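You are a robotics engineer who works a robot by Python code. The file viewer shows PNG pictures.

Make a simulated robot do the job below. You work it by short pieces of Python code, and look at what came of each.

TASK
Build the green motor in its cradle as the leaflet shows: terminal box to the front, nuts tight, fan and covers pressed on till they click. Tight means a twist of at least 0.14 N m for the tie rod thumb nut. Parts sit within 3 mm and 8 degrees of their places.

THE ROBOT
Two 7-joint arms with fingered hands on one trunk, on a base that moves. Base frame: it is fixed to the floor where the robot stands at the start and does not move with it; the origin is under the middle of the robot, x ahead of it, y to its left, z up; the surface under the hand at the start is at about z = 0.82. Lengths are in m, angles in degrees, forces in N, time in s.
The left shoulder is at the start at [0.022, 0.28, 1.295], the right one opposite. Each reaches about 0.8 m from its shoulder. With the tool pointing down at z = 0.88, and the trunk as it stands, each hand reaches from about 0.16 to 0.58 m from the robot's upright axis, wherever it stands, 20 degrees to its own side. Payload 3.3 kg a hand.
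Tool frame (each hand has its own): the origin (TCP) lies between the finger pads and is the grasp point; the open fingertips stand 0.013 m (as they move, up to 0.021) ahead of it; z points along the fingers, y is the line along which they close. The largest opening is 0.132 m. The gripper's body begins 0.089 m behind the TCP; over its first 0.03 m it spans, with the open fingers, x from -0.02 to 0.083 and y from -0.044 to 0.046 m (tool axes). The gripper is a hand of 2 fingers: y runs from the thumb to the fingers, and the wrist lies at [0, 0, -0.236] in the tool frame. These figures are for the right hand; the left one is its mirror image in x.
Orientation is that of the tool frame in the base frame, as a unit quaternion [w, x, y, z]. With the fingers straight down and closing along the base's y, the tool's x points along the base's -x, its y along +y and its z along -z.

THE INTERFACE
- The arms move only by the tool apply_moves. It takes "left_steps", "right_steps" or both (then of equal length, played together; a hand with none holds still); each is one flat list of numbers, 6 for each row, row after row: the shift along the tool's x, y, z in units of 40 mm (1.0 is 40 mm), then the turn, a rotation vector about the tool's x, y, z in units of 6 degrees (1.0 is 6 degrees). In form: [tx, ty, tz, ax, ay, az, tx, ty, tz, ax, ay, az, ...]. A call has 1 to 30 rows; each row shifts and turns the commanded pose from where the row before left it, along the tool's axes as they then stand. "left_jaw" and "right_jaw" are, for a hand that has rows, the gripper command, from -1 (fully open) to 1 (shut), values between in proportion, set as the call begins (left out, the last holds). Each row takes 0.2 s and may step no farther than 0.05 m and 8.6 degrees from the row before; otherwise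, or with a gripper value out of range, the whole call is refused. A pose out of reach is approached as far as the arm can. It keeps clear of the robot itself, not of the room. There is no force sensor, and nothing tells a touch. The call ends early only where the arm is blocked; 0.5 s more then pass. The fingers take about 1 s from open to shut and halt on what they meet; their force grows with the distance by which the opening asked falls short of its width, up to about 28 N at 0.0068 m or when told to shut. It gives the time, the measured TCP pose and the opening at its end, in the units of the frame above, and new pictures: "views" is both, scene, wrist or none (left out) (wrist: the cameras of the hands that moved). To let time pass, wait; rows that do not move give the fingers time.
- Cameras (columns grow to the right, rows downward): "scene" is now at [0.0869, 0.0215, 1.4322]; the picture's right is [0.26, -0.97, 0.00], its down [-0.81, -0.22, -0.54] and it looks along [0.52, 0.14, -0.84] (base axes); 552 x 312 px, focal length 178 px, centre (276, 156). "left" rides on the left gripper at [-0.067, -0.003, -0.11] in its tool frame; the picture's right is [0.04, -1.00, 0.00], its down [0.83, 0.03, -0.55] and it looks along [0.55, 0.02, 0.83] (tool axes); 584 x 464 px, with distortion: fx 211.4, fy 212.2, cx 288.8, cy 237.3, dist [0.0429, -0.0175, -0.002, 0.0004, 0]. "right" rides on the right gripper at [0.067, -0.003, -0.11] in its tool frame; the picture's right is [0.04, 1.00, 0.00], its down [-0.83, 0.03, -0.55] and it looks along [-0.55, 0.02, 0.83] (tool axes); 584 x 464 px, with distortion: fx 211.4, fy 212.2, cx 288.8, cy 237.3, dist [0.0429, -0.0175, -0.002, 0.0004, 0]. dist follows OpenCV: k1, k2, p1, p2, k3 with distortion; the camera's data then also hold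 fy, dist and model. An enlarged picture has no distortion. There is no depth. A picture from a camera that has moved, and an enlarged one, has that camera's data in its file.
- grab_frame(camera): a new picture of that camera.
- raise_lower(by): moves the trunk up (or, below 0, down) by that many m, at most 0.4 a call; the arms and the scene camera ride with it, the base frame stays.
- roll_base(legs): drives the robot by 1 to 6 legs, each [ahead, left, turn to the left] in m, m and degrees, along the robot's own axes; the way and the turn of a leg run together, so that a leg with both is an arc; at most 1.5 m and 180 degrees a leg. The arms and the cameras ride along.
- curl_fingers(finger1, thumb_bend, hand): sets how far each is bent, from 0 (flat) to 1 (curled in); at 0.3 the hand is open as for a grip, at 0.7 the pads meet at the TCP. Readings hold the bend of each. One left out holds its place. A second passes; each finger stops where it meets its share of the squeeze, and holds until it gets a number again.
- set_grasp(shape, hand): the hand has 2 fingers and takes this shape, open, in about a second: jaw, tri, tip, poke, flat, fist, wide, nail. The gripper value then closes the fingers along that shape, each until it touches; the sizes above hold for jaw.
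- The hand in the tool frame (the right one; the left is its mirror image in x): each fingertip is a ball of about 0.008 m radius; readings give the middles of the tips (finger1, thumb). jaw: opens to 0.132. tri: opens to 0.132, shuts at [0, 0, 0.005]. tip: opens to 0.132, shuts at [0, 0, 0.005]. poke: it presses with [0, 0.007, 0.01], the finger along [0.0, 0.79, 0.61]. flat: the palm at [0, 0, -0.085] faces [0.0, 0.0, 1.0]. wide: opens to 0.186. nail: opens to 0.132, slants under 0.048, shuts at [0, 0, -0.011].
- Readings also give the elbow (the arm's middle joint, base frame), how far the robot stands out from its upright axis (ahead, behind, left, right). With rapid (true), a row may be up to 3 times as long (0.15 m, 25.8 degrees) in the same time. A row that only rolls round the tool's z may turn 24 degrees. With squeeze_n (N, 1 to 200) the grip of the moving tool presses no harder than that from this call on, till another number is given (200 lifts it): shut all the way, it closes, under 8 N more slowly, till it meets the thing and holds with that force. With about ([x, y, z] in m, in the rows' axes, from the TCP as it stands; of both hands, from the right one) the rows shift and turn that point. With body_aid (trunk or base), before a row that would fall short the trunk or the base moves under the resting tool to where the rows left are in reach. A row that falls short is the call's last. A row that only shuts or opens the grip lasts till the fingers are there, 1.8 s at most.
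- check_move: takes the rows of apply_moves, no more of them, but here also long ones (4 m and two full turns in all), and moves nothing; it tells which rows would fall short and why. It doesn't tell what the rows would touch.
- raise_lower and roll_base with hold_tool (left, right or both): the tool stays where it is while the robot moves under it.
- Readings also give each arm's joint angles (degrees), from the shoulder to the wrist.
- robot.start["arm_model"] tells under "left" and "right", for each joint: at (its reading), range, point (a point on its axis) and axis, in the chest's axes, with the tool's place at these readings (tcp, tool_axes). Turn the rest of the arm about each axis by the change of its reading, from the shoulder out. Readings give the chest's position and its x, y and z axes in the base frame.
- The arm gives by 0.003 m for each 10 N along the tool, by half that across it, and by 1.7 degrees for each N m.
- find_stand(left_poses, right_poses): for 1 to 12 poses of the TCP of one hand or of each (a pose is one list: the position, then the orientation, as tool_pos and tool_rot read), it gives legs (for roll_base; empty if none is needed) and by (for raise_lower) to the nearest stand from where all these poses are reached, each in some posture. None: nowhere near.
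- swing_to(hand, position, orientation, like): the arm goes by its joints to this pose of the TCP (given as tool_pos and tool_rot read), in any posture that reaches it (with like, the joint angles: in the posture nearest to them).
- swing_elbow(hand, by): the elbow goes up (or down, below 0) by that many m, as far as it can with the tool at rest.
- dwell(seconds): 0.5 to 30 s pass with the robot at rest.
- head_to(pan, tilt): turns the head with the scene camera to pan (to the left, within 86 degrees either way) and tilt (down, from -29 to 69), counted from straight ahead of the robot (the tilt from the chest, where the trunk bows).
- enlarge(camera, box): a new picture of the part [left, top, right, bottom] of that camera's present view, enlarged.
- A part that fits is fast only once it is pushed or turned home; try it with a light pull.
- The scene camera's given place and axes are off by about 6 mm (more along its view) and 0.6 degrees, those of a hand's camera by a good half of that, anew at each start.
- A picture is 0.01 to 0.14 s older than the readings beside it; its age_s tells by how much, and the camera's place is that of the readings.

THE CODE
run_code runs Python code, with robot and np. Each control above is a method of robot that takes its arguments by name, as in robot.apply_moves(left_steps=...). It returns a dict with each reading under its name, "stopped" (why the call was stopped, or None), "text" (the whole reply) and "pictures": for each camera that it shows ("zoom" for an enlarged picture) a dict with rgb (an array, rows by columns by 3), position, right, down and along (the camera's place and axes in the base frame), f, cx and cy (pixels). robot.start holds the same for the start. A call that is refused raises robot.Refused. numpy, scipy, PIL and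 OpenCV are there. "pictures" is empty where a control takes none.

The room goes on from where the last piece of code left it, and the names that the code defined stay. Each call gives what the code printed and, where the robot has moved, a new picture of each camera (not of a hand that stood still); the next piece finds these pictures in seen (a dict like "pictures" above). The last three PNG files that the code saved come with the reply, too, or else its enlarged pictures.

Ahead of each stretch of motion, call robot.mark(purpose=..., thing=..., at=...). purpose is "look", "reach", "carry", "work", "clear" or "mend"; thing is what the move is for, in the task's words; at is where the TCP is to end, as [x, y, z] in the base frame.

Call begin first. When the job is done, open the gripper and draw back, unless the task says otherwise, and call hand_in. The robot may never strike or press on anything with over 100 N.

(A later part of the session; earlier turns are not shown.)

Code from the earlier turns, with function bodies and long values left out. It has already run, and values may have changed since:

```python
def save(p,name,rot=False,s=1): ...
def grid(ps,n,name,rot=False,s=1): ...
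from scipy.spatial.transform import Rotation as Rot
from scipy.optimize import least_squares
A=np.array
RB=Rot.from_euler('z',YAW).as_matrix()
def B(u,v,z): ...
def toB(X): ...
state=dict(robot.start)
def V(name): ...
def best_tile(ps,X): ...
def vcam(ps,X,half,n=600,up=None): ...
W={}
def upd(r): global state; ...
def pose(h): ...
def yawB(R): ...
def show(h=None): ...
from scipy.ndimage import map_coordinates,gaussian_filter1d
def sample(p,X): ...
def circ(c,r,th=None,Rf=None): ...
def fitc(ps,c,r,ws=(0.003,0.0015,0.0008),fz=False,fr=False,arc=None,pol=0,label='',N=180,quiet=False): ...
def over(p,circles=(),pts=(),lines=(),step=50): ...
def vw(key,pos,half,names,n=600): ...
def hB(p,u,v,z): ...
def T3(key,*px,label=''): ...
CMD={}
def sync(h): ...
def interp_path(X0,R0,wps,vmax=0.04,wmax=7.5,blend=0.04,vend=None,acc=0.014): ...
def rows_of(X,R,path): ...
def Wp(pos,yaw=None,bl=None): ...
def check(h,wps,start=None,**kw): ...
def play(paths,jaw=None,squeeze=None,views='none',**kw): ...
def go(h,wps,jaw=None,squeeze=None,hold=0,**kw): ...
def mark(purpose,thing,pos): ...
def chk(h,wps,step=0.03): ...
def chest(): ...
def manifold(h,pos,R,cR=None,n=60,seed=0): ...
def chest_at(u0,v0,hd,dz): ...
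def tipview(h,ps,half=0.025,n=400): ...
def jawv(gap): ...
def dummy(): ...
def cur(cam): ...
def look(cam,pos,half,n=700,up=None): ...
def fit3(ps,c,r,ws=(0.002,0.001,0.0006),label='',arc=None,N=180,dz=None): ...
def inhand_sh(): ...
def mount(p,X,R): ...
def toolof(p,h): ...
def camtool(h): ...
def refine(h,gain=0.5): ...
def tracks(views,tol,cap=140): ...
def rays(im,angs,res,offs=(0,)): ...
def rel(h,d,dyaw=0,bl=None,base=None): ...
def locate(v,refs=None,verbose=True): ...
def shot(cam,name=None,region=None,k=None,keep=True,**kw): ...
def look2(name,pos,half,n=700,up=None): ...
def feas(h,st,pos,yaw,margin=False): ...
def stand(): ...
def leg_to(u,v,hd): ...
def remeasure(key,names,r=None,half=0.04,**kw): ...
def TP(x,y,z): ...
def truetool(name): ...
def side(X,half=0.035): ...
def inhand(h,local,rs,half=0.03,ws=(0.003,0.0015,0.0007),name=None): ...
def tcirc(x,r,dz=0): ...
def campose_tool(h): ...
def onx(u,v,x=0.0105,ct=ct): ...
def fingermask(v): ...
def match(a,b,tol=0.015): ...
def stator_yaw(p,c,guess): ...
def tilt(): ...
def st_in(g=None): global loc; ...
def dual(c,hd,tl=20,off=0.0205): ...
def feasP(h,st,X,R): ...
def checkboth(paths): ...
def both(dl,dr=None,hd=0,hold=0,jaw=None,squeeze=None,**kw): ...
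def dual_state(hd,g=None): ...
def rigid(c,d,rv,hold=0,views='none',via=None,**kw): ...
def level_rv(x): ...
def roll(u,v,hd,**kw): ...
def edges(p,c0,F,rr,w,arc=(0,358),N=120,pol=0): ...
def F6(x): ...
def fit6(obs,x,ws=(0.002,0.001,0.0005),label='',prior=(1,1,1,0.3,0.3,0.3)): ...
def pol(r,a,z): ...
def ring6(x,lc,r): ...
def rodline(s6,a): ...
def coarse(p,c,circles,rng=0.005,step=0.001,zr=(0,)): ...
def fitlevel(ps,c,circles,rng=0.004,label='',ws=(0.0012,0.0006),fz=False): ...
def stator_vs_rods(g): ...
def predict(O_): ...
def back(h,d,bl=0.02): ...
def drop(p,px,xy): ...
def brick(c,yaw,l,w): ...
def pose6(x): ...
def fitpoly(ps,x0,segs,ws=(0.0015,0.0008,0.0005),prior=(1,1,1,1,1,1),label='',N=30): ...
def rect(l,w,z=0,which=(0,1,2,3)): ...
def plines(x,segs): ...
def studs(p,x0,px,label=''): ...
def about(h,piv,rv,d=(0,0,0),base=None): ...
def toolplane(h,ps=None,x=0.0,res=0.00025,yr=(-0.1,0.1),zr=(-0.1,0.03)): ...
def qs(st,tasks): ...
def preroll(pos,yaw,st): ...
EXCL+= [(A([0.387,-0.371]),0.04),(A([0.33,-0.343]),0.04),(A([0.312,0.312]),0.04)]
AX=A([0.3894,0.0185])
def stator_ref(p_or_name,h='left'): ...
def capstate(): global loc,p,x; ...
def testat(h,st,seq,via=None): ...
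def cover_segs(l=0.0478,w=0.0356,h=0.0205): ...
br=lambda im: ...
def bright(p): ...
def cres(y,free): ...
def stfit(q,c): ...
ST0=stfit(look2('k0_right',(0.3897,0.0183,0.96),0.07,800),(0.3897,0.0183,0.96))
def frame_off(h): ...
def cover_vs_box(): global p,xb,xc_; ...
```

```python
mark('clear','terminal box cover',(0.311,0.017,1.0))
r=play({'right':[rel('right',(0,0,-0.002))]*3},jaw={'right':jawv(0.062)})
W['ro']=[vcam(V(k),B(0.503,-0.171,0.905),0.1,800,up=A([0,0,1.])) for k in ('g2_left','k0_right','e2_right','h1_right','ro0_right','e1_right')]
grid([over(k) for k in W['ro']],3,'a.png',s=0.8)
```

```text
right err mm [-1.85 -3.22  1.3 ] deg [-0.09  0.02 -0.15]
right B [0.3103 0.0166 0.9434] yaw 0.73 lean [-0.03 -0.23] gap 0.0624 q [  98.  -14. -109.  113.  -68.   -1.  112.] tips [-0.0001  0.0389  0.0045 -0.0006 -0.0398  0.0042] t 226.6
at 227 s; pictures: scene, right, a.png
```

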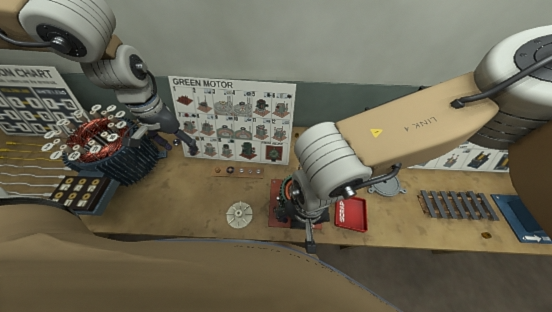

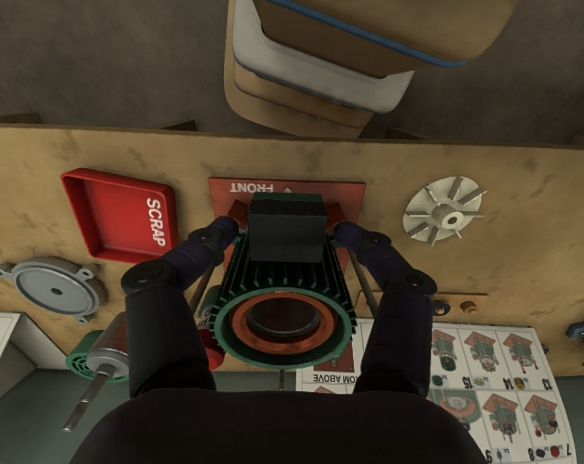

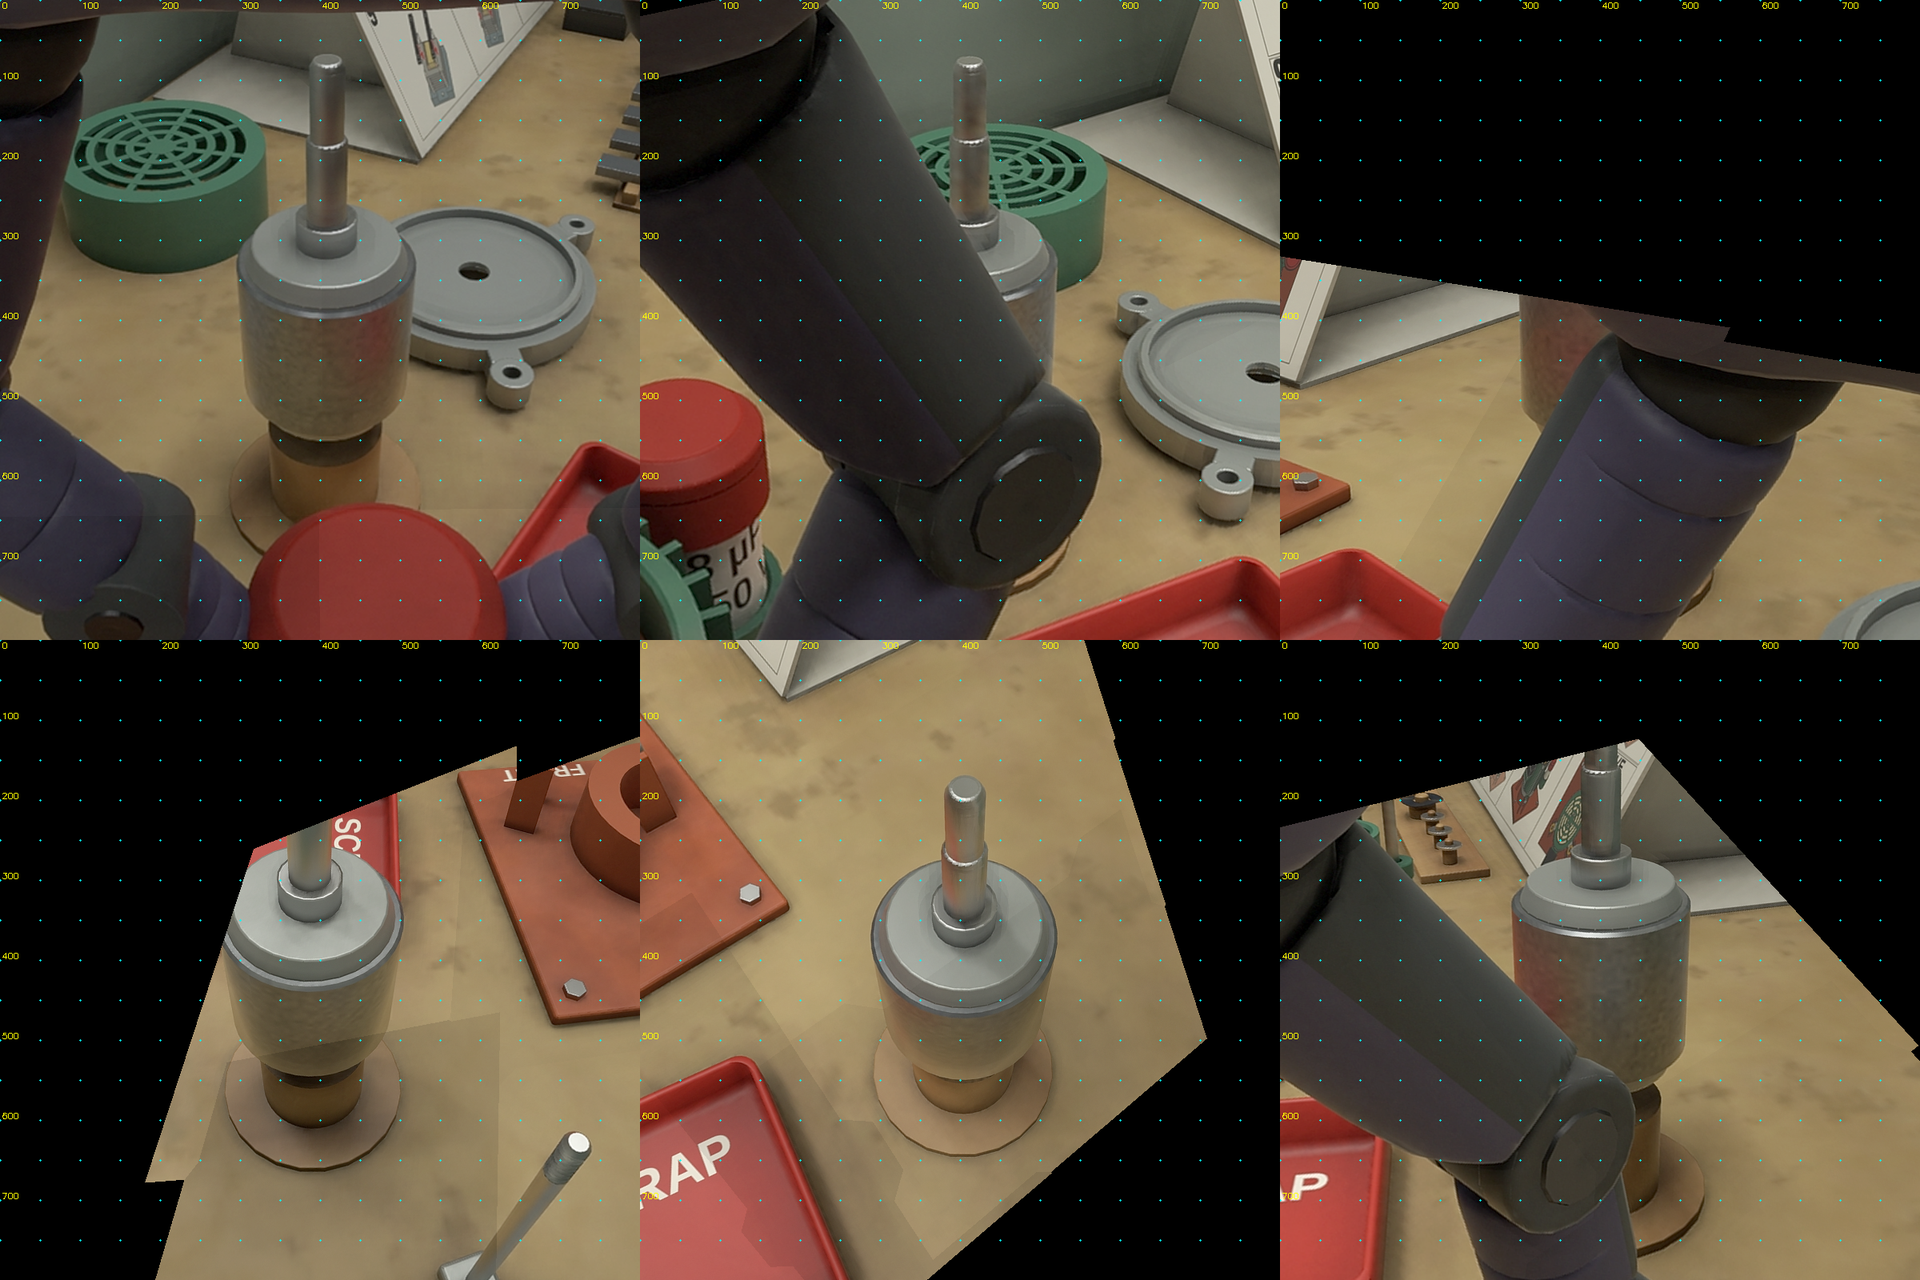

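```python
tip=T3('ro',(409,75),(1212,78),None,None,(1206,986),None,label='tip')
RO=tip[:2]
def prof(i,px):
    """(radius,z) of a point on the near side of the rotor, in the plane through the axis and the camera"""
    q=W['ro'][i]; return hB(q,px[0]%800,px[1]%800,0.9)
names=('g2_left','g1_left','h1_right','ro0_right','e1_right')
def views(pos,half,names,n=500): return [vcam(V(k),B(*pos),half,n,up=A([0,0,1.])) for k in names]
res={}
for nm,z,r,nn in [('end ring',0.934,0.0237,names),('collar',0.942,0.009,names),('step',0.966,0.0058,('g2_left','g1_left','ro0_right','k0_right')),('tip',0.988,0.004,('g2_left','g1_left','ro0_right','k0_right')),('body top',0.928,0.0275,names)]:
    ps=views((RO[0],RO[1],z),r*1.5+0.006,nn)
    best=None
    cs=[(sum(0 for _ in ()),zz) for zz in ()]
    x=fitc(ps,np.r_[RO,z],r,ws=(0.002,0.001,0.0005),label=nm); res[nm]=(x,ps)
q=W['ro'][0]; q4=W['ro'][4]
grid([over(W['ro'][i],[v[0] for v in res.values()]) for i in (0,4)],2,'a.png')
```

```text
tip [ 0.5023 -0.1739  0.9886] [0.25 0.12 0.19]
end ring c [ 0.5023 -0.1736  0.9329] dia 0.0438 med 0.14 inl 0.85 n 665
collar c [ 0.5025 -0.1739  0.9422] dia 0.0172 med 0.14 inl 0.78 n 636
step c [ 0.5023 -0.1738  0.9667] dia 0.0110 med 0.15 inl 0.80 n 461
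tip c [ 0.5024 -0.1739  0.9887] dia 0.0075 med 0.12 inl 0.83 n 563
body top c [ 0.5024 -0.1739  0.9271] dia 0.0521 med 0.09 inl 0.82 n 585
at 227 s; pictures: a.png
```

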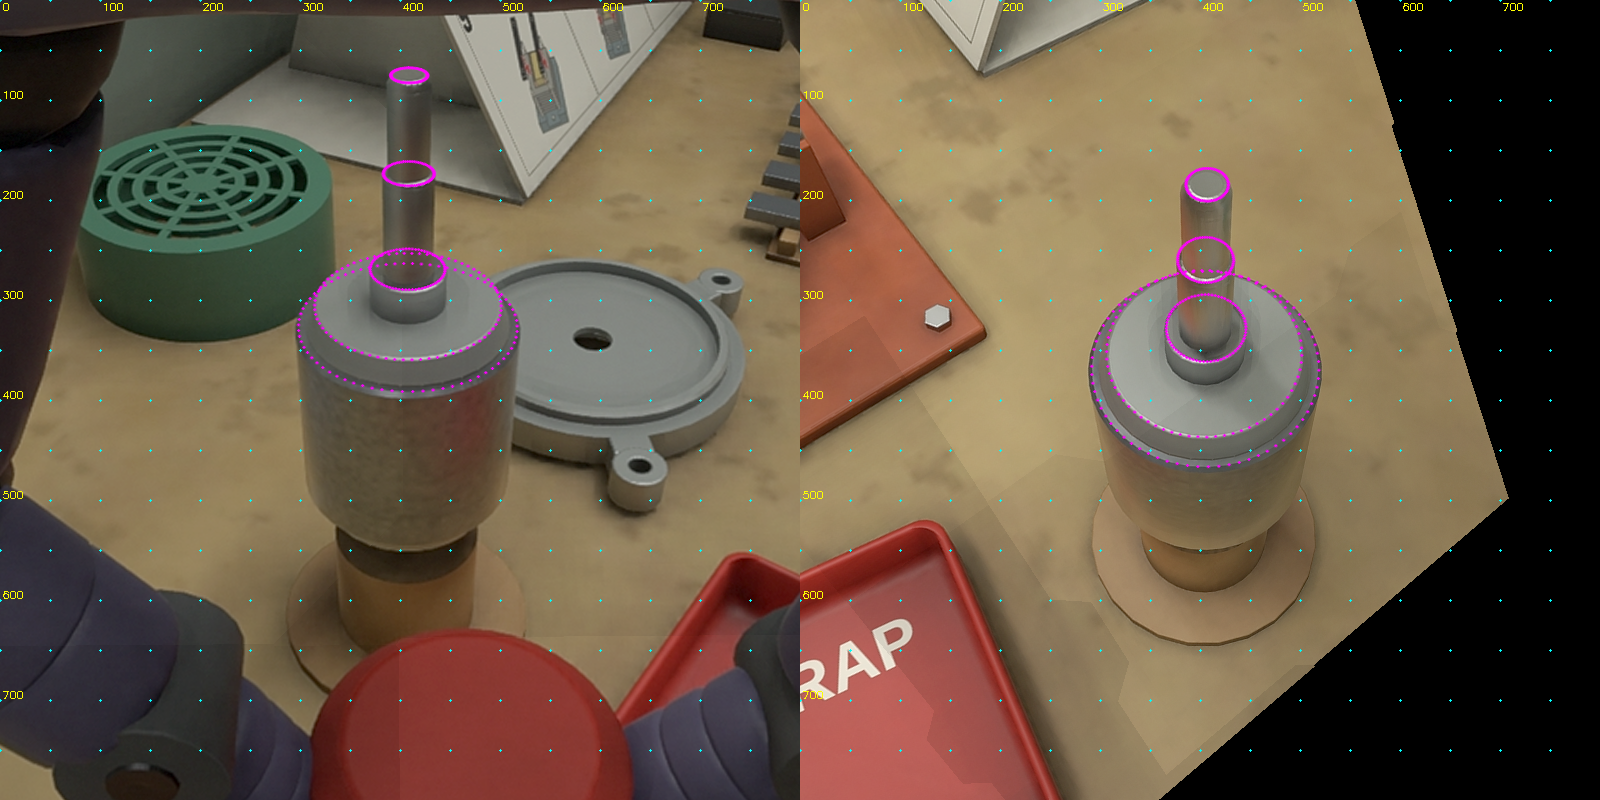

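```python
RO=A([0.5024,-0.1739])
ROT=[(0.0219,0),(0.02605,-0.0058),(0.0086,0.0093)]   # relative to the end ring's top (z 0.9329 on the stand)
q=W['ro'][0]
def onaxis(q,px,r):
    o=toB(q['position']); d=RO-o[:2]; d/=np.linalg.norm(d); return drop(q,px,RO-r*d)
print('body bottom',onaxis(q,(405,550),0.0262),'stand top',onaxis(q,(405,583),0.0185))
refine('right',0.7)
wps=[rel('right',(0,0,0.085),bl=0.025),Wp((0.5024,-0.1739,1.035),30.5,0.035),Wp((0.5024,-0.1739,0.9615),30.5)]
r=chk('right',wps)
if 'every row' in r['text']:
    mark('reach','rotor',(0.5024,-0.1739,0.9615))
    r=go('right',wps,vend=0.008,acc=0.012)
    X,R=camtool('right'); p=look('right',np.r_[RO,0.945],0.05,800)
    c=coarse(p,np.r_[RO,0.9329],ROT,rng=0.004,step=0.001,zr=(-0.001,0,0.001))
    x=fit3([p],c,ROT,ws=(0.0012,0.0008,0.0005),label='rotor'); print('in tool',R.T@RB@(x[:3]-X))
    save(over(p,lines=[tcirc(x,*c) for c in ROT+[(0.00375,0.0558)]]),'a.png')
```

```text
body bottom [ 0.4907 -0.1505  0.8761] stand top [ 0.4942 -0.1573  0.8548]
15 rows: every row is in reach
right err mm [ 0.83 -2.22 -0.3 ] deg [-0.11 -0.02 -0.22]
right B [ 0.5032 -0.1761  0.9612] yaw 30.28 lean [ 0.02 -0.11] gap 0.0625 q [ 104.    9. -125.   80.  -60.   19.   29.] tips [-0.0001  0.0389  0.0045 -0.0006 -0.0398  0.0042] t 229.8
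rotor c [ 0.5017 -0.1747  0.9351] lean deg (u,v) [0.42 0.34] med 0.14 inl 0.83 n 395
in tool [-0.0003  0.0014  0.0274]
at 230 s; pictures: scene, right, a.png
```

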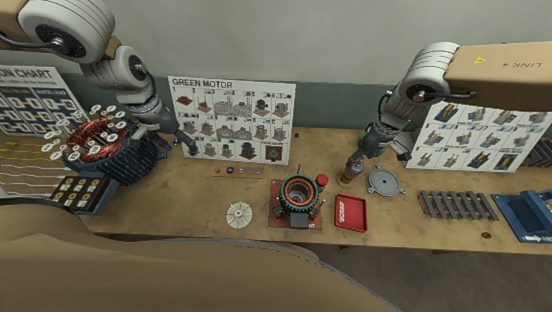

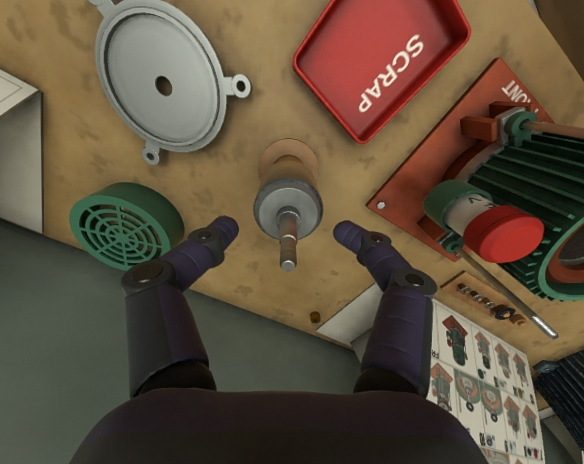

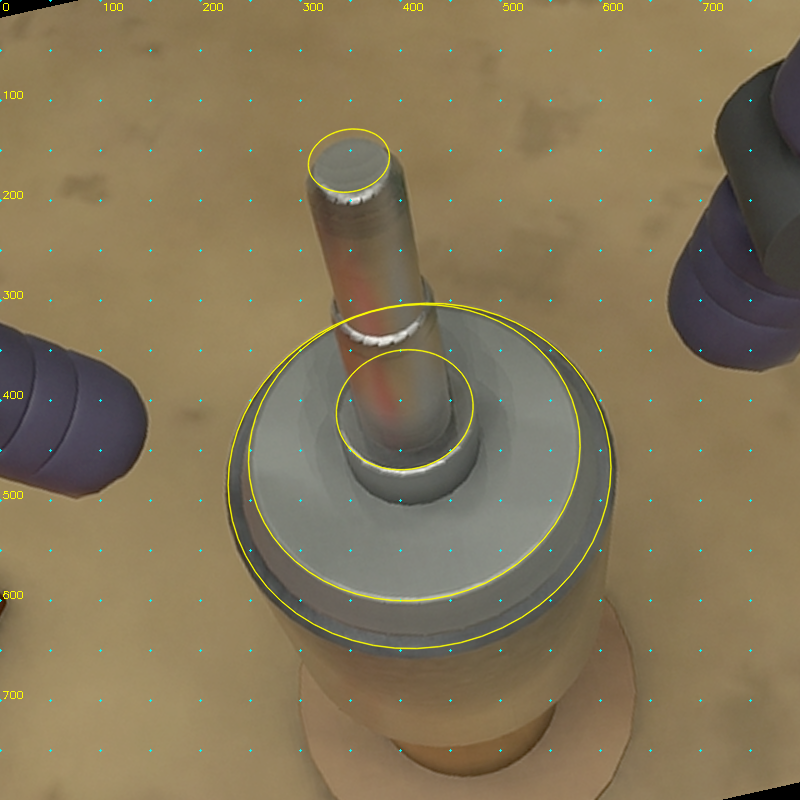

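```python
ROT=[(0.0219,0),(0.0263,-0.0060),(0.0086,0.0093),(0.00385,0.0556)]
x=fit3([p],x[:3]-[0,0,0.0007],ROT,ws=(0.001,0.0006,0.0004),label='rotor'); g=tcirc(x,0,0.024)[0]; lg=R.T@RB@(g-X); print('grip point in tool',lg)
X0,R0=CMD['right']
r=play({'right':[(X0+R0@A([lg[0]+0.0003,lg[1]+0.0004,0]),R0)]*6},jaw={'right':1},squeeze=200)
def rotor_state():
    global p,x,RLOC
    X,R=camtool('right'); c=X+toB(R@RLOC); p=look('right',c+[0,0,0.012],0.05,800)
    c=coarse(p,c,ROT[:3],rng=0.004,step=0.001,zr=(-0.002,-0.001,0,0.001,0.002))
    x=fit3([p],c,ROT,ws=(0.0012,0.0008,0.0005),label='rotor'); RLOC=R.T@RB@(x[:3]-X); print('in tool',RLOC,'tilt',tilt())
    save(over(p,lines=[tcirc(x,*c) for c in ROT+[(0.0263,-0.056)]]),'a.png')
RLOC=A([0,0,0.028]); rotor_state()
```

```text
rotor c [ 0.5022 -0.1743  0.9339] lean deg (u,v) [0.39 0.19] med 0.12 inl 0.83 n 492
grip point in tool [-0.0012  0.0014  0.0047]
right err mm [ 0.92 -0.58 -0.3 ] deg [-0.1  -0.13 -0.22]
right B [ 0.5032 -0.1725  0.9612] yaw 30.28 lean [ 0.13 -0.1 ] gap 0.0228 q [ 104.    9. -125.   80.  -60.   18.   30.] tips [ 0.      0.0193  0.005   0.0002 -0.0189  0.004 ] t 231.4
rotor c [ 0.5025 -0.1746  0.9328] lean deg (u,v) [-0.12 -0.32] med 0.15 inl 0.72 n 440
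in tool [-0.     -0.0013  0.0278] tilt [ 0.0106 -0.0011]
at 231 s; pictures: scene, right, a.png
```

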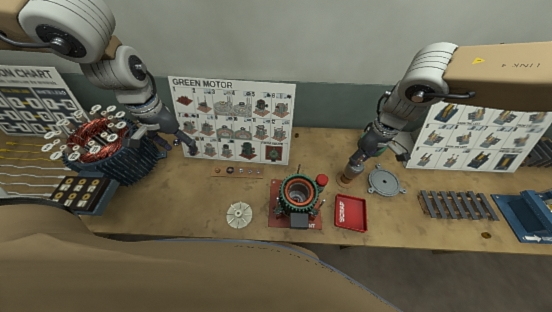

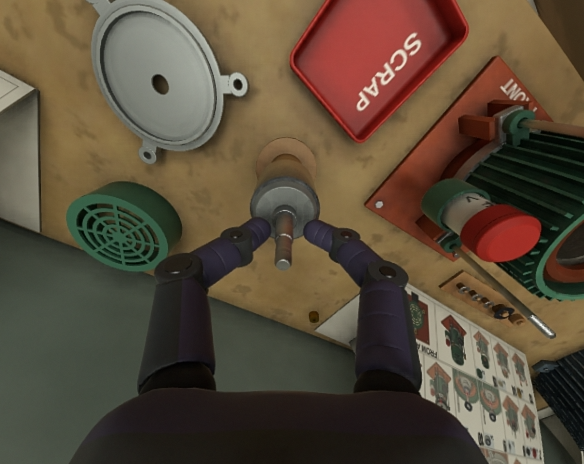

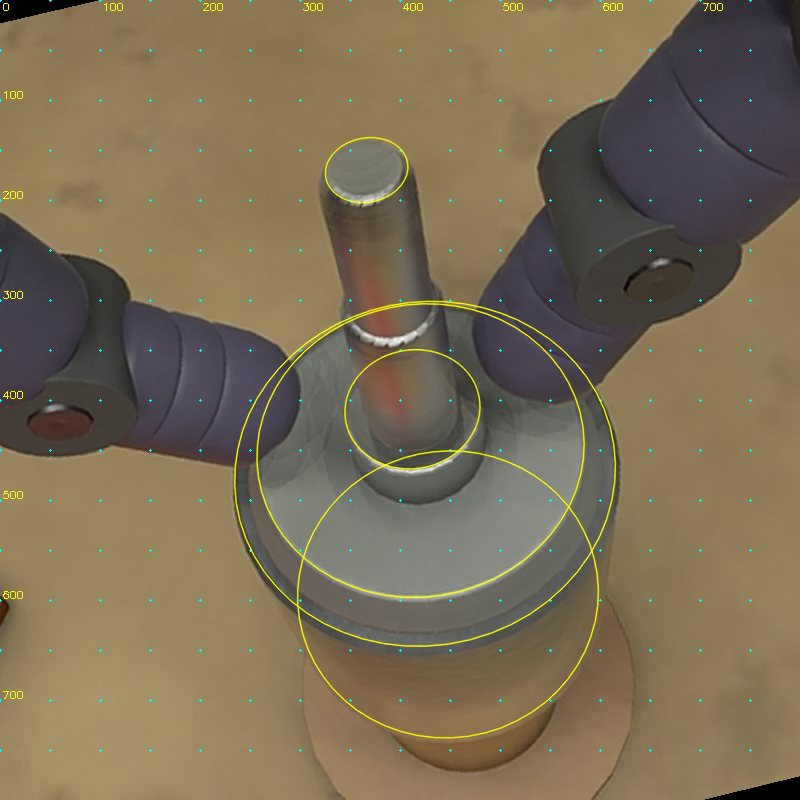

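```python
r=robot.grab_frame(camera='right'); print({k:v for k,v in r.items() if k not in ('pictures',) and ('right' in k or k=='t')}); print(r['text'][:1500])
rotor_state()
```

```text
{}
taken
rotor c [ 0.5022 -0.1741  0.9328] lean deg (u,v) [-0.42  0.19] med 0.14 inl 0.77 n 426
in tool [ 0.0001 -0.0006  0.0277] tilt [ 0.0106 -0.0011]
at 232 s; pictures: a.png
```

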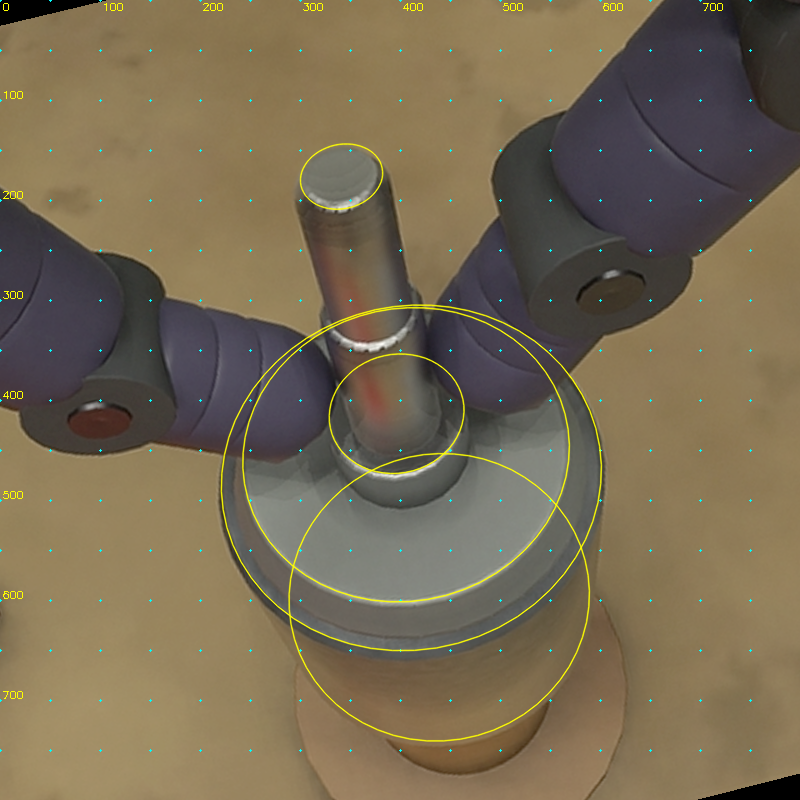

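```python
mark('carry','rotor',(AX[0],AX[1],0.98))
r=go('right',[],hold=2)
if state['right_finger_gap']<0.0115:
    r=go('right',[rel('right',(0,0,0.014))],vmax=0.004,acc=0.002,hold=1)
rotor_state()
```

```text
right err mm [-0.2 -0.9 -1.2] deg [-0.11 -0.02 -0.22]
right B [ 0.502  -0.1728  0.9603] yaw 30.28 lean [ 0.02 -0.11] gap 0.0088 q [ 104.    9. -125.   80.  -60.   18.   30.] tips [ 0.0006  0.0111  0.0034  0.0006 -0.0108  0.0035] t 233.3
right err mm [-0.51 -0.51 -0.3 ] deg [-0.1  -0.13 -0.22]
right B [ 0.5017 -0.1724  0.9752] yaw 30.28 lean [ 0.13 -0.1 ] gap 0.0086 q [ 106.   10. -124.   82.  -61.   19.   30.] tips [ 0.      0.0111  0.0055 -0.0005 -0.0115  0.0035] t 235.1
rotor c [ 0.501  -0.1727  0.9475] lean deg (u,v) [-1.18  0.65] med 0.11 inl 0.81 n 379
in tool [-0.     -0.0001  0.0274] tilt [ 0.0112 -0.0015]
at 235 s; pictures: scene, right, a.png
```

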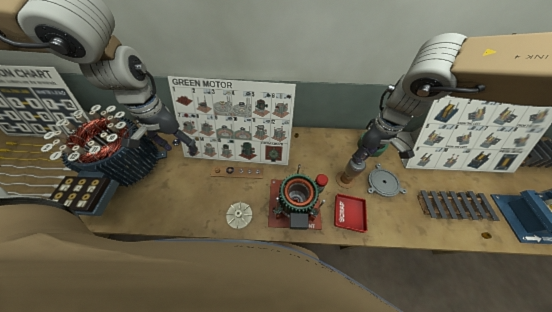

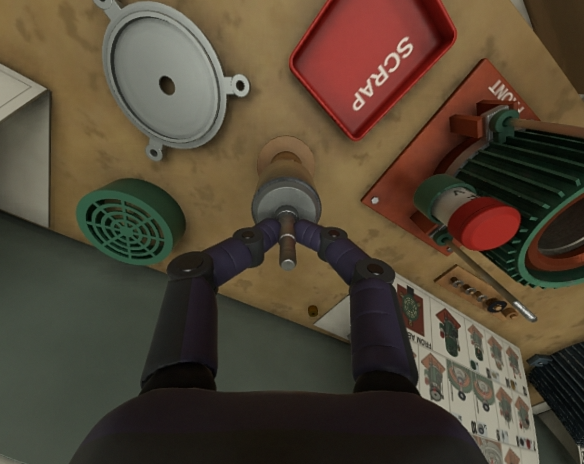

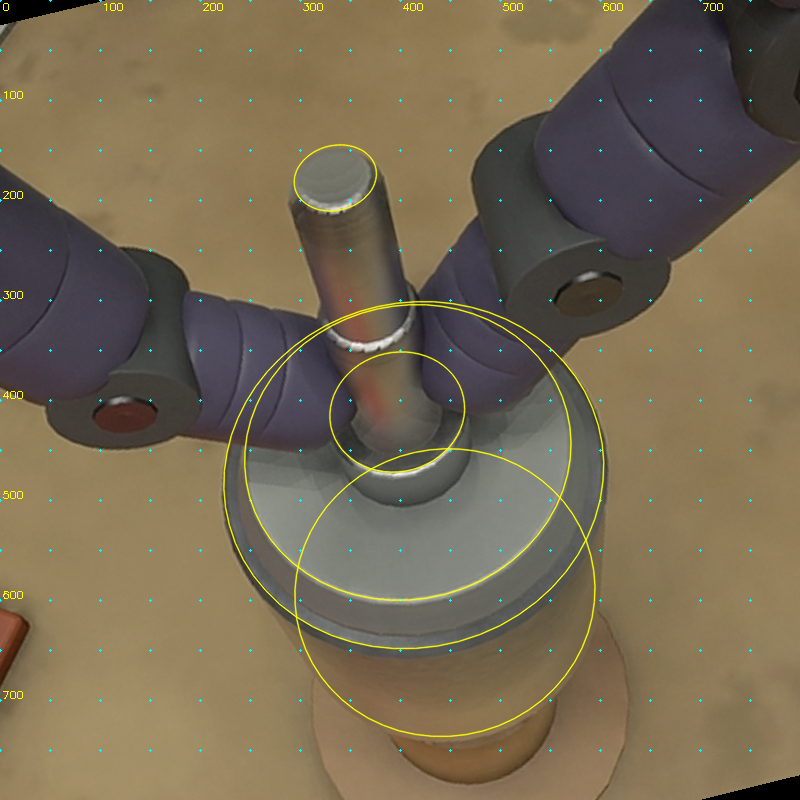

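```python
X=toB(CMD['right'][0])
wps=[Wp((X[0],X[1],1.13),None,0.05),Wp((AX[0]+0.0005,AX[1]+0.0005,1.125),30.5)]
r=chk('right',wps)
if 'every row' in r['text']:
    r=go('right',wps,vmax=0.028,acc=0.006,vend=0.004)
    rotor_state()
    ps=look('scene',(AX[0],AX[1],1.04),0.1,900)
    save(over(ps,lines=[tcirc(x,*c) for c in ROT[:2]+[(0.0263,-0.056),(0.004,-0.11)]]),'b.png')
```

```text
13 rows: every row is in reach
right err mm [-1.21 -0.63 -2.2 ] deg [ 0.23  0.03 -0.22]
right B [0.3887 0.0184 1.1228] yaw 30.28 lean [-0.03  0.23] gap 0.0086 q [ 127.   -8. -100.   98.  -68.   34.   67.] tips [-0.0001  0.0106  0.004  -0.0005 -0.0115  0.0035] t 239.2
rotor c [0.3884 0.0189 1.0934] lean deg (u,v) [-0.46  1.72] med 0.12 inl 0.82 n 486
in tool [-0.001  -0.0002  0.0305] tilt [ 0.0107 -0.0003]
at 239 s; pictures: scene, right, a.png, b.png
```

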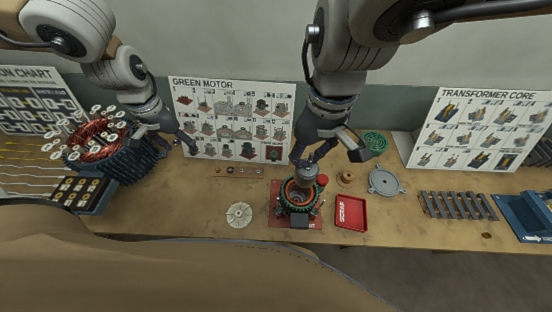

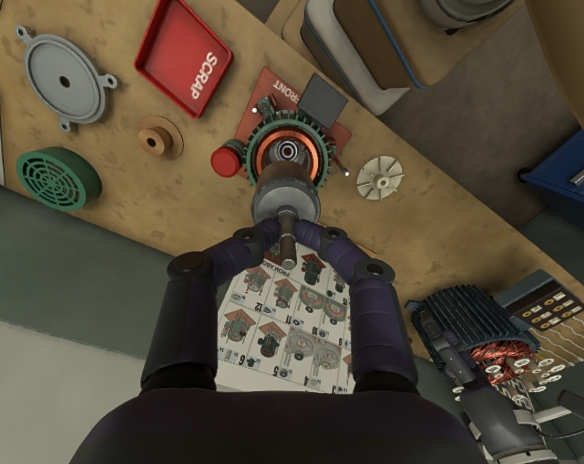

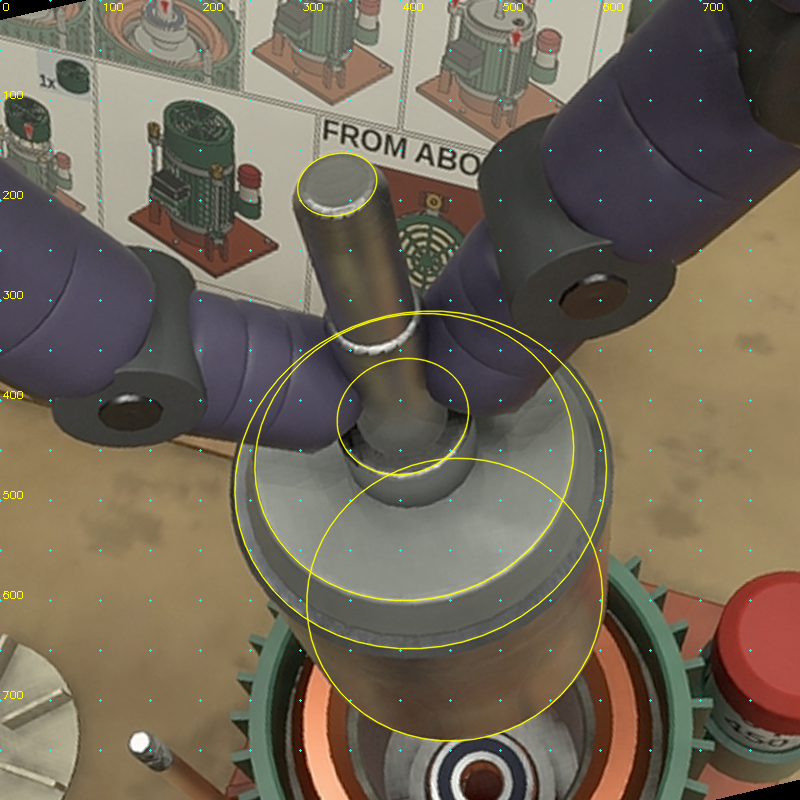

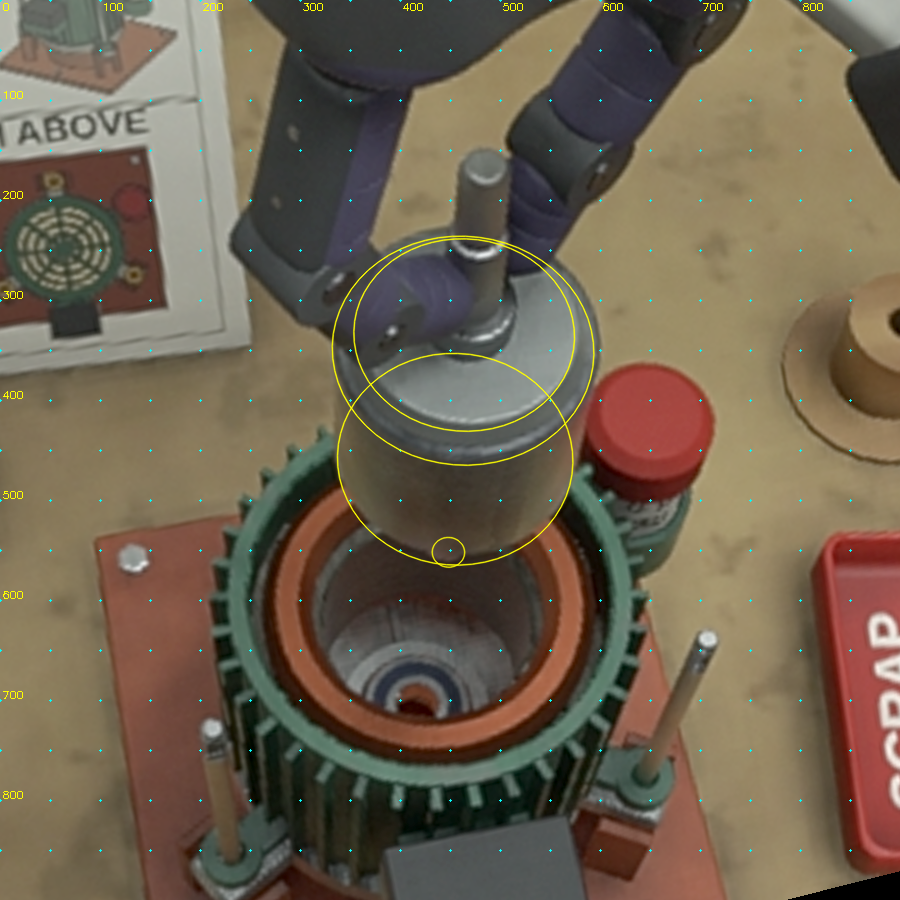

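```python
EXCL+=[(RO,0.05)]
shot('right','m0_right'); shot('scene','m0_scene')
def rotfit(ph,ps,x0,label=''):
    """axis from silhouettes and circles; x = end ring centre, lean"""
    x=A(x0,float).copy()
    for w in (0.0012,0.0007,0.0005):
        F=Rot.from_rotvec([-x[4],x[3],0]).as_matrix(); obs=[]
        for k,p in enumerate((ph,ps)):
            o=toB(p['position']); ol=(o-x[:3])@F; a0=np.arctan2(ol[1],ol[0]); items=[]
            for rr,z0,z1 in [(0.0265,-0.012,-0.052),(0.00475,0.040,0.052)]:
                da=np.arccos(rr/np.hypot(*ol[:2]))
                for sg in (1,-1):
                    e=A([np.cos(a0+sg*da),np.sin(a0+sg*da),0]); zs=np.linspace(z0,z1,25 if rr>0.01 else 12); items.append(('s',rr,None,rr*e+zs[:,None]*A([0,0,1.]),np.tile(e,(len(zs),1))))
            for rr,dz,span,n in [(0.0219,0,70,40),(0.0039,0.0554,180,30),(0.0265,-0.0562,60,30)]:
                th=a0+np.radians(np.linspace(-span,span,n)); e=np.stack([np.cos(th),np.sin(th),0*th],1); items.append(('c',rr,dz,rr*e+[0,0,dz],e))
            for kind,rr,dz,P,e in items:
                s=np.linspace(-w*1.3,w*1.3,53); ds=s[1]-s[0]; E=x[:3]+(P[:,None]+s[None,:,None]*e[:,None])@F.T; col,ok=sample(p,E@RB.T); pix=np.linalg.norm(x[:3]-o)/p['f']
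                g=gaussian_filter1d(np.sqrt(gaussian_filter1d(col,1.0,axis=0))*10,max(1.2*pix/ds,1),axis=1,order=1,mode='nearest'); m=np.linalg.norm(g,axis=2)
                i=np.clip((m*np.exp(-0.5*(s/w)**2)).argmax(1),1,51); a=np.arange(len(P))
                for _ in range(5): i=np.clip(i+(m[a,np.minimum(i+1,52)]>m[a,i])-(m[a,i-1]>m[a,i])*1,1,51)
                good=ok.all(1)&(i>1)&(i<51)
                if good.any(): obs.append((kind,rr,dz,o,E[a,i][good]-o))
        def res(y):
            F=Rot.from_rotvec([-y[4],y[3],0]).as_matrix(); out=[]
            for kind,rr,dz,o,D in obs:
                ol=(o-y[:3])@F; d=D@F
                if kind=='c': Q=ol+d*((dz-ol[2])/d[:,2])[:,None]; out.append(np.hypot(Q[:,0],Q[:,1])-rr)
                else: out.append(abs(ol[0]*d[:,1]-ol[1]*d[:,0])/np.hypot(d[:,0],d[:,1])-rr)
            return np.concatenate(out)*1e3
        s_=least_squares(res,x,loss='cauchy',f_scale=w*1e3/4,x_scale=[.001]*3+[.02]*2); x=s_.x
    print(label,'c',x[:3],'lean',np.round(np.degrees(x[3:]),2),'med %.2f inl %.2f n %d'%(np.median(abs(s_.fun)),np.mean(abs(s_.fun)<0.3),len(s_.fun))); return x
# check the model on the stand, where the rotor is upright
for a,b in [('ro0_right','g2_left'),('h1_right','g1_left')]:
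    rotfit(vcam(V(a),B(*RO,0.93),0.07,900),vcam(V(b),B(*RO,0.93),0.07,900),np.r_[RO,0.9329,0,0],'stand')
ph=look2('m0_right',(AX[0],AX[1],1.10),0.06,900); ps=look2('m0_scene',(AX[0],AX[1],1.095),0.06,900)
Xt,Rt=truetool('m0_right'); print(Xt)
x=rotfit(ph,ps,np.r_[Xt+toB(Rt@A([0,0,0.028])),np.radians([-0.7,1.3])])
grid([over(q,lines=[tcirc(x,*c) for c in [(0.0219,0),(0.0039,0.0554),(0.0265,-0.0562),(0.0265,-0.0065)]]) for q in (ph,ps)],2,'a.png')
```

```text
locate m0_right feat 2112 pts 634 nz(B mm) [ 1.52 -0.49  0.14] [ 0.    0.01 -0.11] sd [0.12 0.11 0.09 0.01 0.02 0.01]
locate m0_scene feat 2921 pts 974 nz(B mm) [-0.74 -0.44 -0.58] [ 0.03 -0.08  0.02] sd [0.07 0.11 0.05 0.01 0.01 0.  ]
stand c [ 0.5024 -0.1737  0.9327] lean [-0.02 -0.03] med 0.18 inl 0.68 n 348
stand c [ 0.5022 -0.1735  0.9331] lean [ 0.36 -0.18] med 0.14 inl 0.73 n 291
[0.389  0.0179 1.1241]
 c [0.3888 0.0178 1.0961] lean [-1.26  1.02] med 0.19 inl 0.72 n 348
at 239 s; pictures: a.png
```

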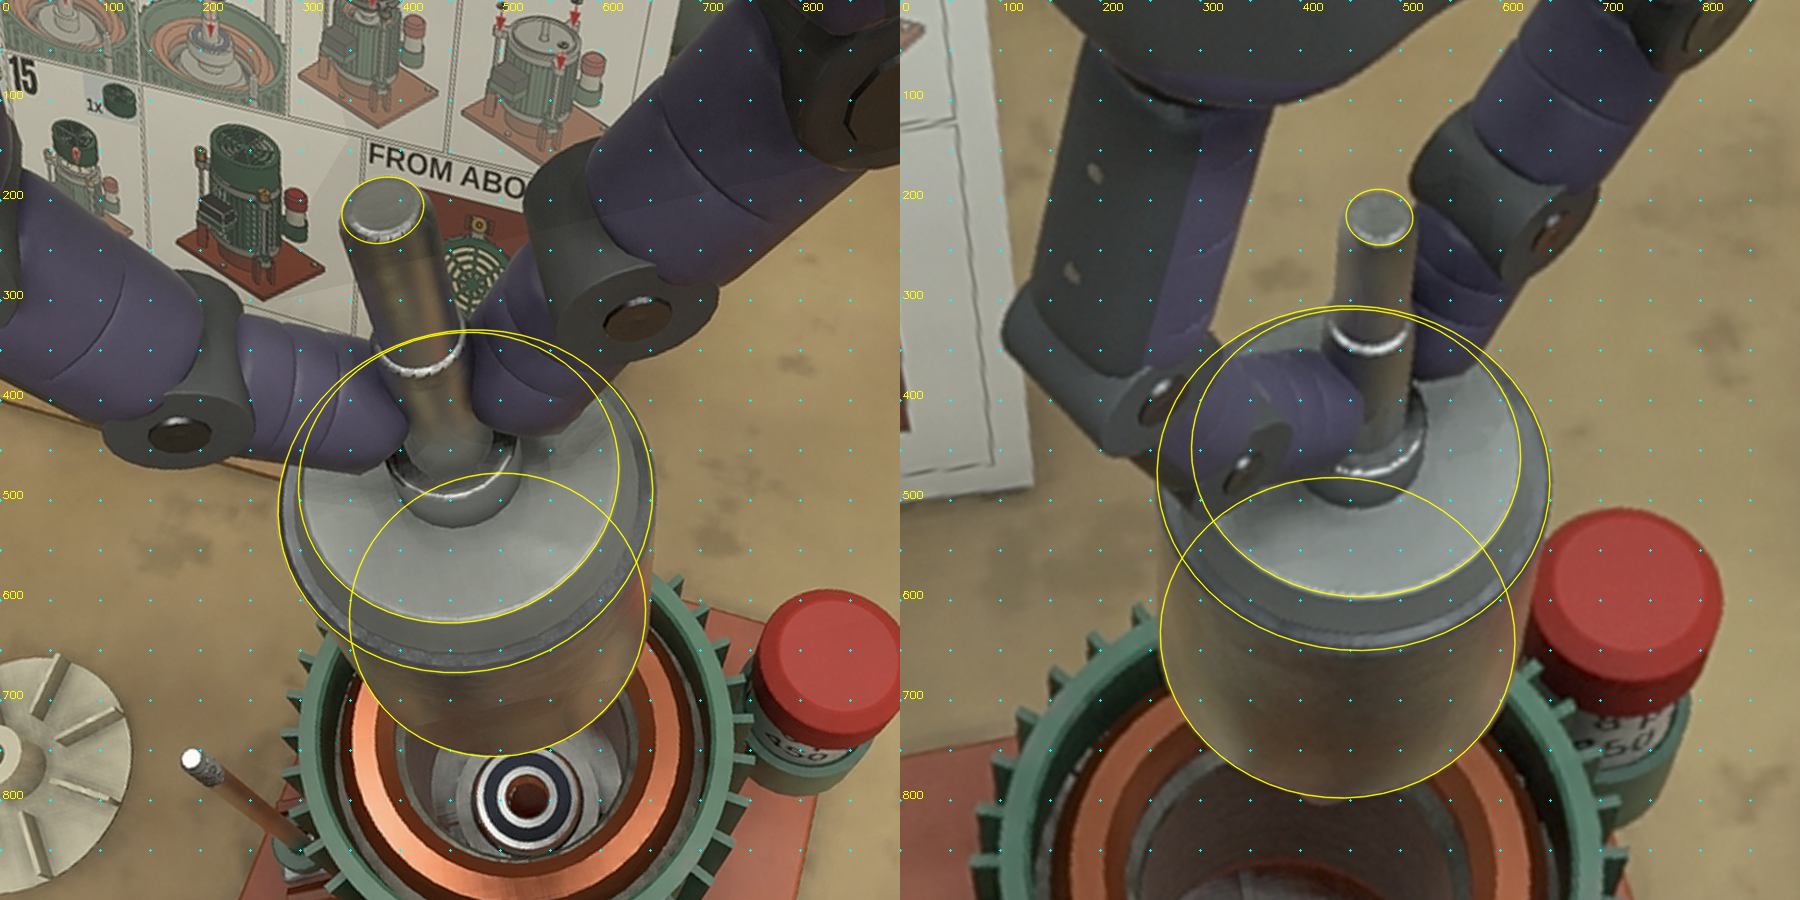

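```python
pb=look2('m0_right',(AX[0],AX[1],0.875),0.03,600); xb_=fitc([pb],np.r_[AX,0.875],0.0134,fz=True,fr=True,ws=(0.0015,0.0007),label='bearing')
so=stfit(look2('m0_right',ST0,0.07,800),ST0)
o=toB(ps['position']); d=hB(ps,422,805,1.0)-o; d/=np.linalg.norm(d)
for dz in np.arange(-0.10,-0.125,-0.005):
    c=tcirc(x,0,dz)[0]; Q=o+d*(c[2]-o[2])/d[2]; print(round(dz,3),np.round((Q-c)*1e3,1))
```

```text
bearing c [0.3892 0.0186 0.875 ] dia 0.0268 med 0.01 inl 1.00 n 169
  stator c [0.3897 0.0185 0.9601] lean,yaw [0. 0. 0.] med 0.03 inl 0.98 n 81
-0.1 [-9.2  2.6  0. ]
-0.105 [-7.2  2.   0. ]
-0.11 [-5.2  1.4  0. ]
-0.115 [-3.2  0.8  0. ]
-0.12 [-1.2  0.2  0. ]
at 239 s; pictures: 1742_zoom.png
```

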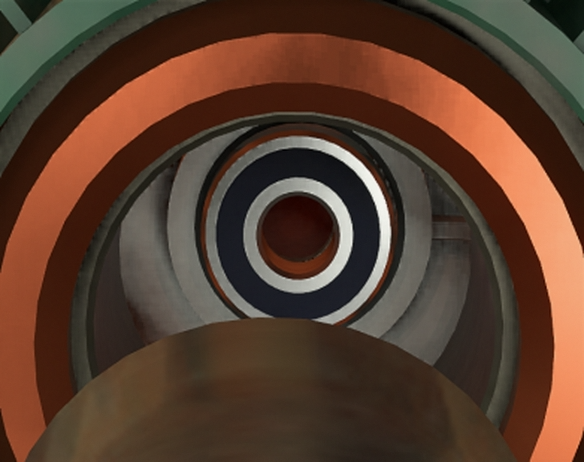

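```python
AX=A([0.3893,0.0186])
piv=Rt.T@RB@(tcirc(x,0,-0.06)[0]-Xt); sh=AX-tcirc(x,0,-0.06)[0][:2]; print(piv,sh)
RLOC=Rt.T@RB@(x[:3]-Xt)
w1=about('right',piv,(1.02,1.26,0),(sh[0],sh[1],-0.03)); w2=rel('right',(0,0,-0.071),base=w1)
r=go('right',[w1+(0.015,),w2],vmax=0.016,acc=0.005,vend=0.004)
def rotor2(lean0=(0,0)):
    global x,ph,ps,RLOC,Xt,Rt
    oh=frame_off('right'); os_=frame_off('scene')
    def sh(q,o): q=dict(q); q['position']=q['position']-RB@o; return q
    Xt,Rt=camtool('right'); c=Xt+toB(Rt@RLOC); ph=sh(look('right',c,0.06,900),oh); ps=sh(look('scene',c,0.06,900),os_); Xt=Xt-oh
    x=rotfit(ph,ps,np.r_[c-oh,np.radians(lean0)]); RLOC=Rt.T@RB@(x[:3]-Xt); print('in tool',RLOC,'tip - axis',tcirc(x,0,-0.112)[0]-np.r_[AX,0.875],tilt())
    grid([over(q,lines=[tcirc(x,*c) for c in [(0.0219,0),(0.0039,0.0554),(0.0265,-0.0065)]]) for q in (ph,ps)],2,'a.png')
rotor2()
```

```text
[-0.0002 -0.0018  0.0879] [-0.0008  0.0019]
right err mm [ 0.56 -0.13 -1.21] deg [-0.14 -0.1  -0.12]
right B [0.3916 0.0192 1.0228] yaw 30.38 lean [-1.16  0.88] gap 0.0086 q [ 114.  -11. -109.   99.  -62.   20.   68.] tips [-0.0001  0.0106  0.004  -0.0005 -0.0115  0.0035] t 241.5
  stator c [0.3887 0.0175 0.9596] lean,yaw [ 0.  0. -0.] med 0.02 inl 1.00 n 79
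  stator c [0.3893 0.0189 0.9619] lean,yaw [0. 0. 0.] med 0.05 inl 0.99 n 88
 c [0.39   0.0188 0.9953] lean [0.37 0.54] med 0.18 inl 0.75 n 340
in tool [ 0.0004 -0.0001  0.028 ] tip - axis [ 0.     -0.0009  0.0083] [ 0.0108 -0.0003]
at 241 s; pictures: scene, right, a.png
```

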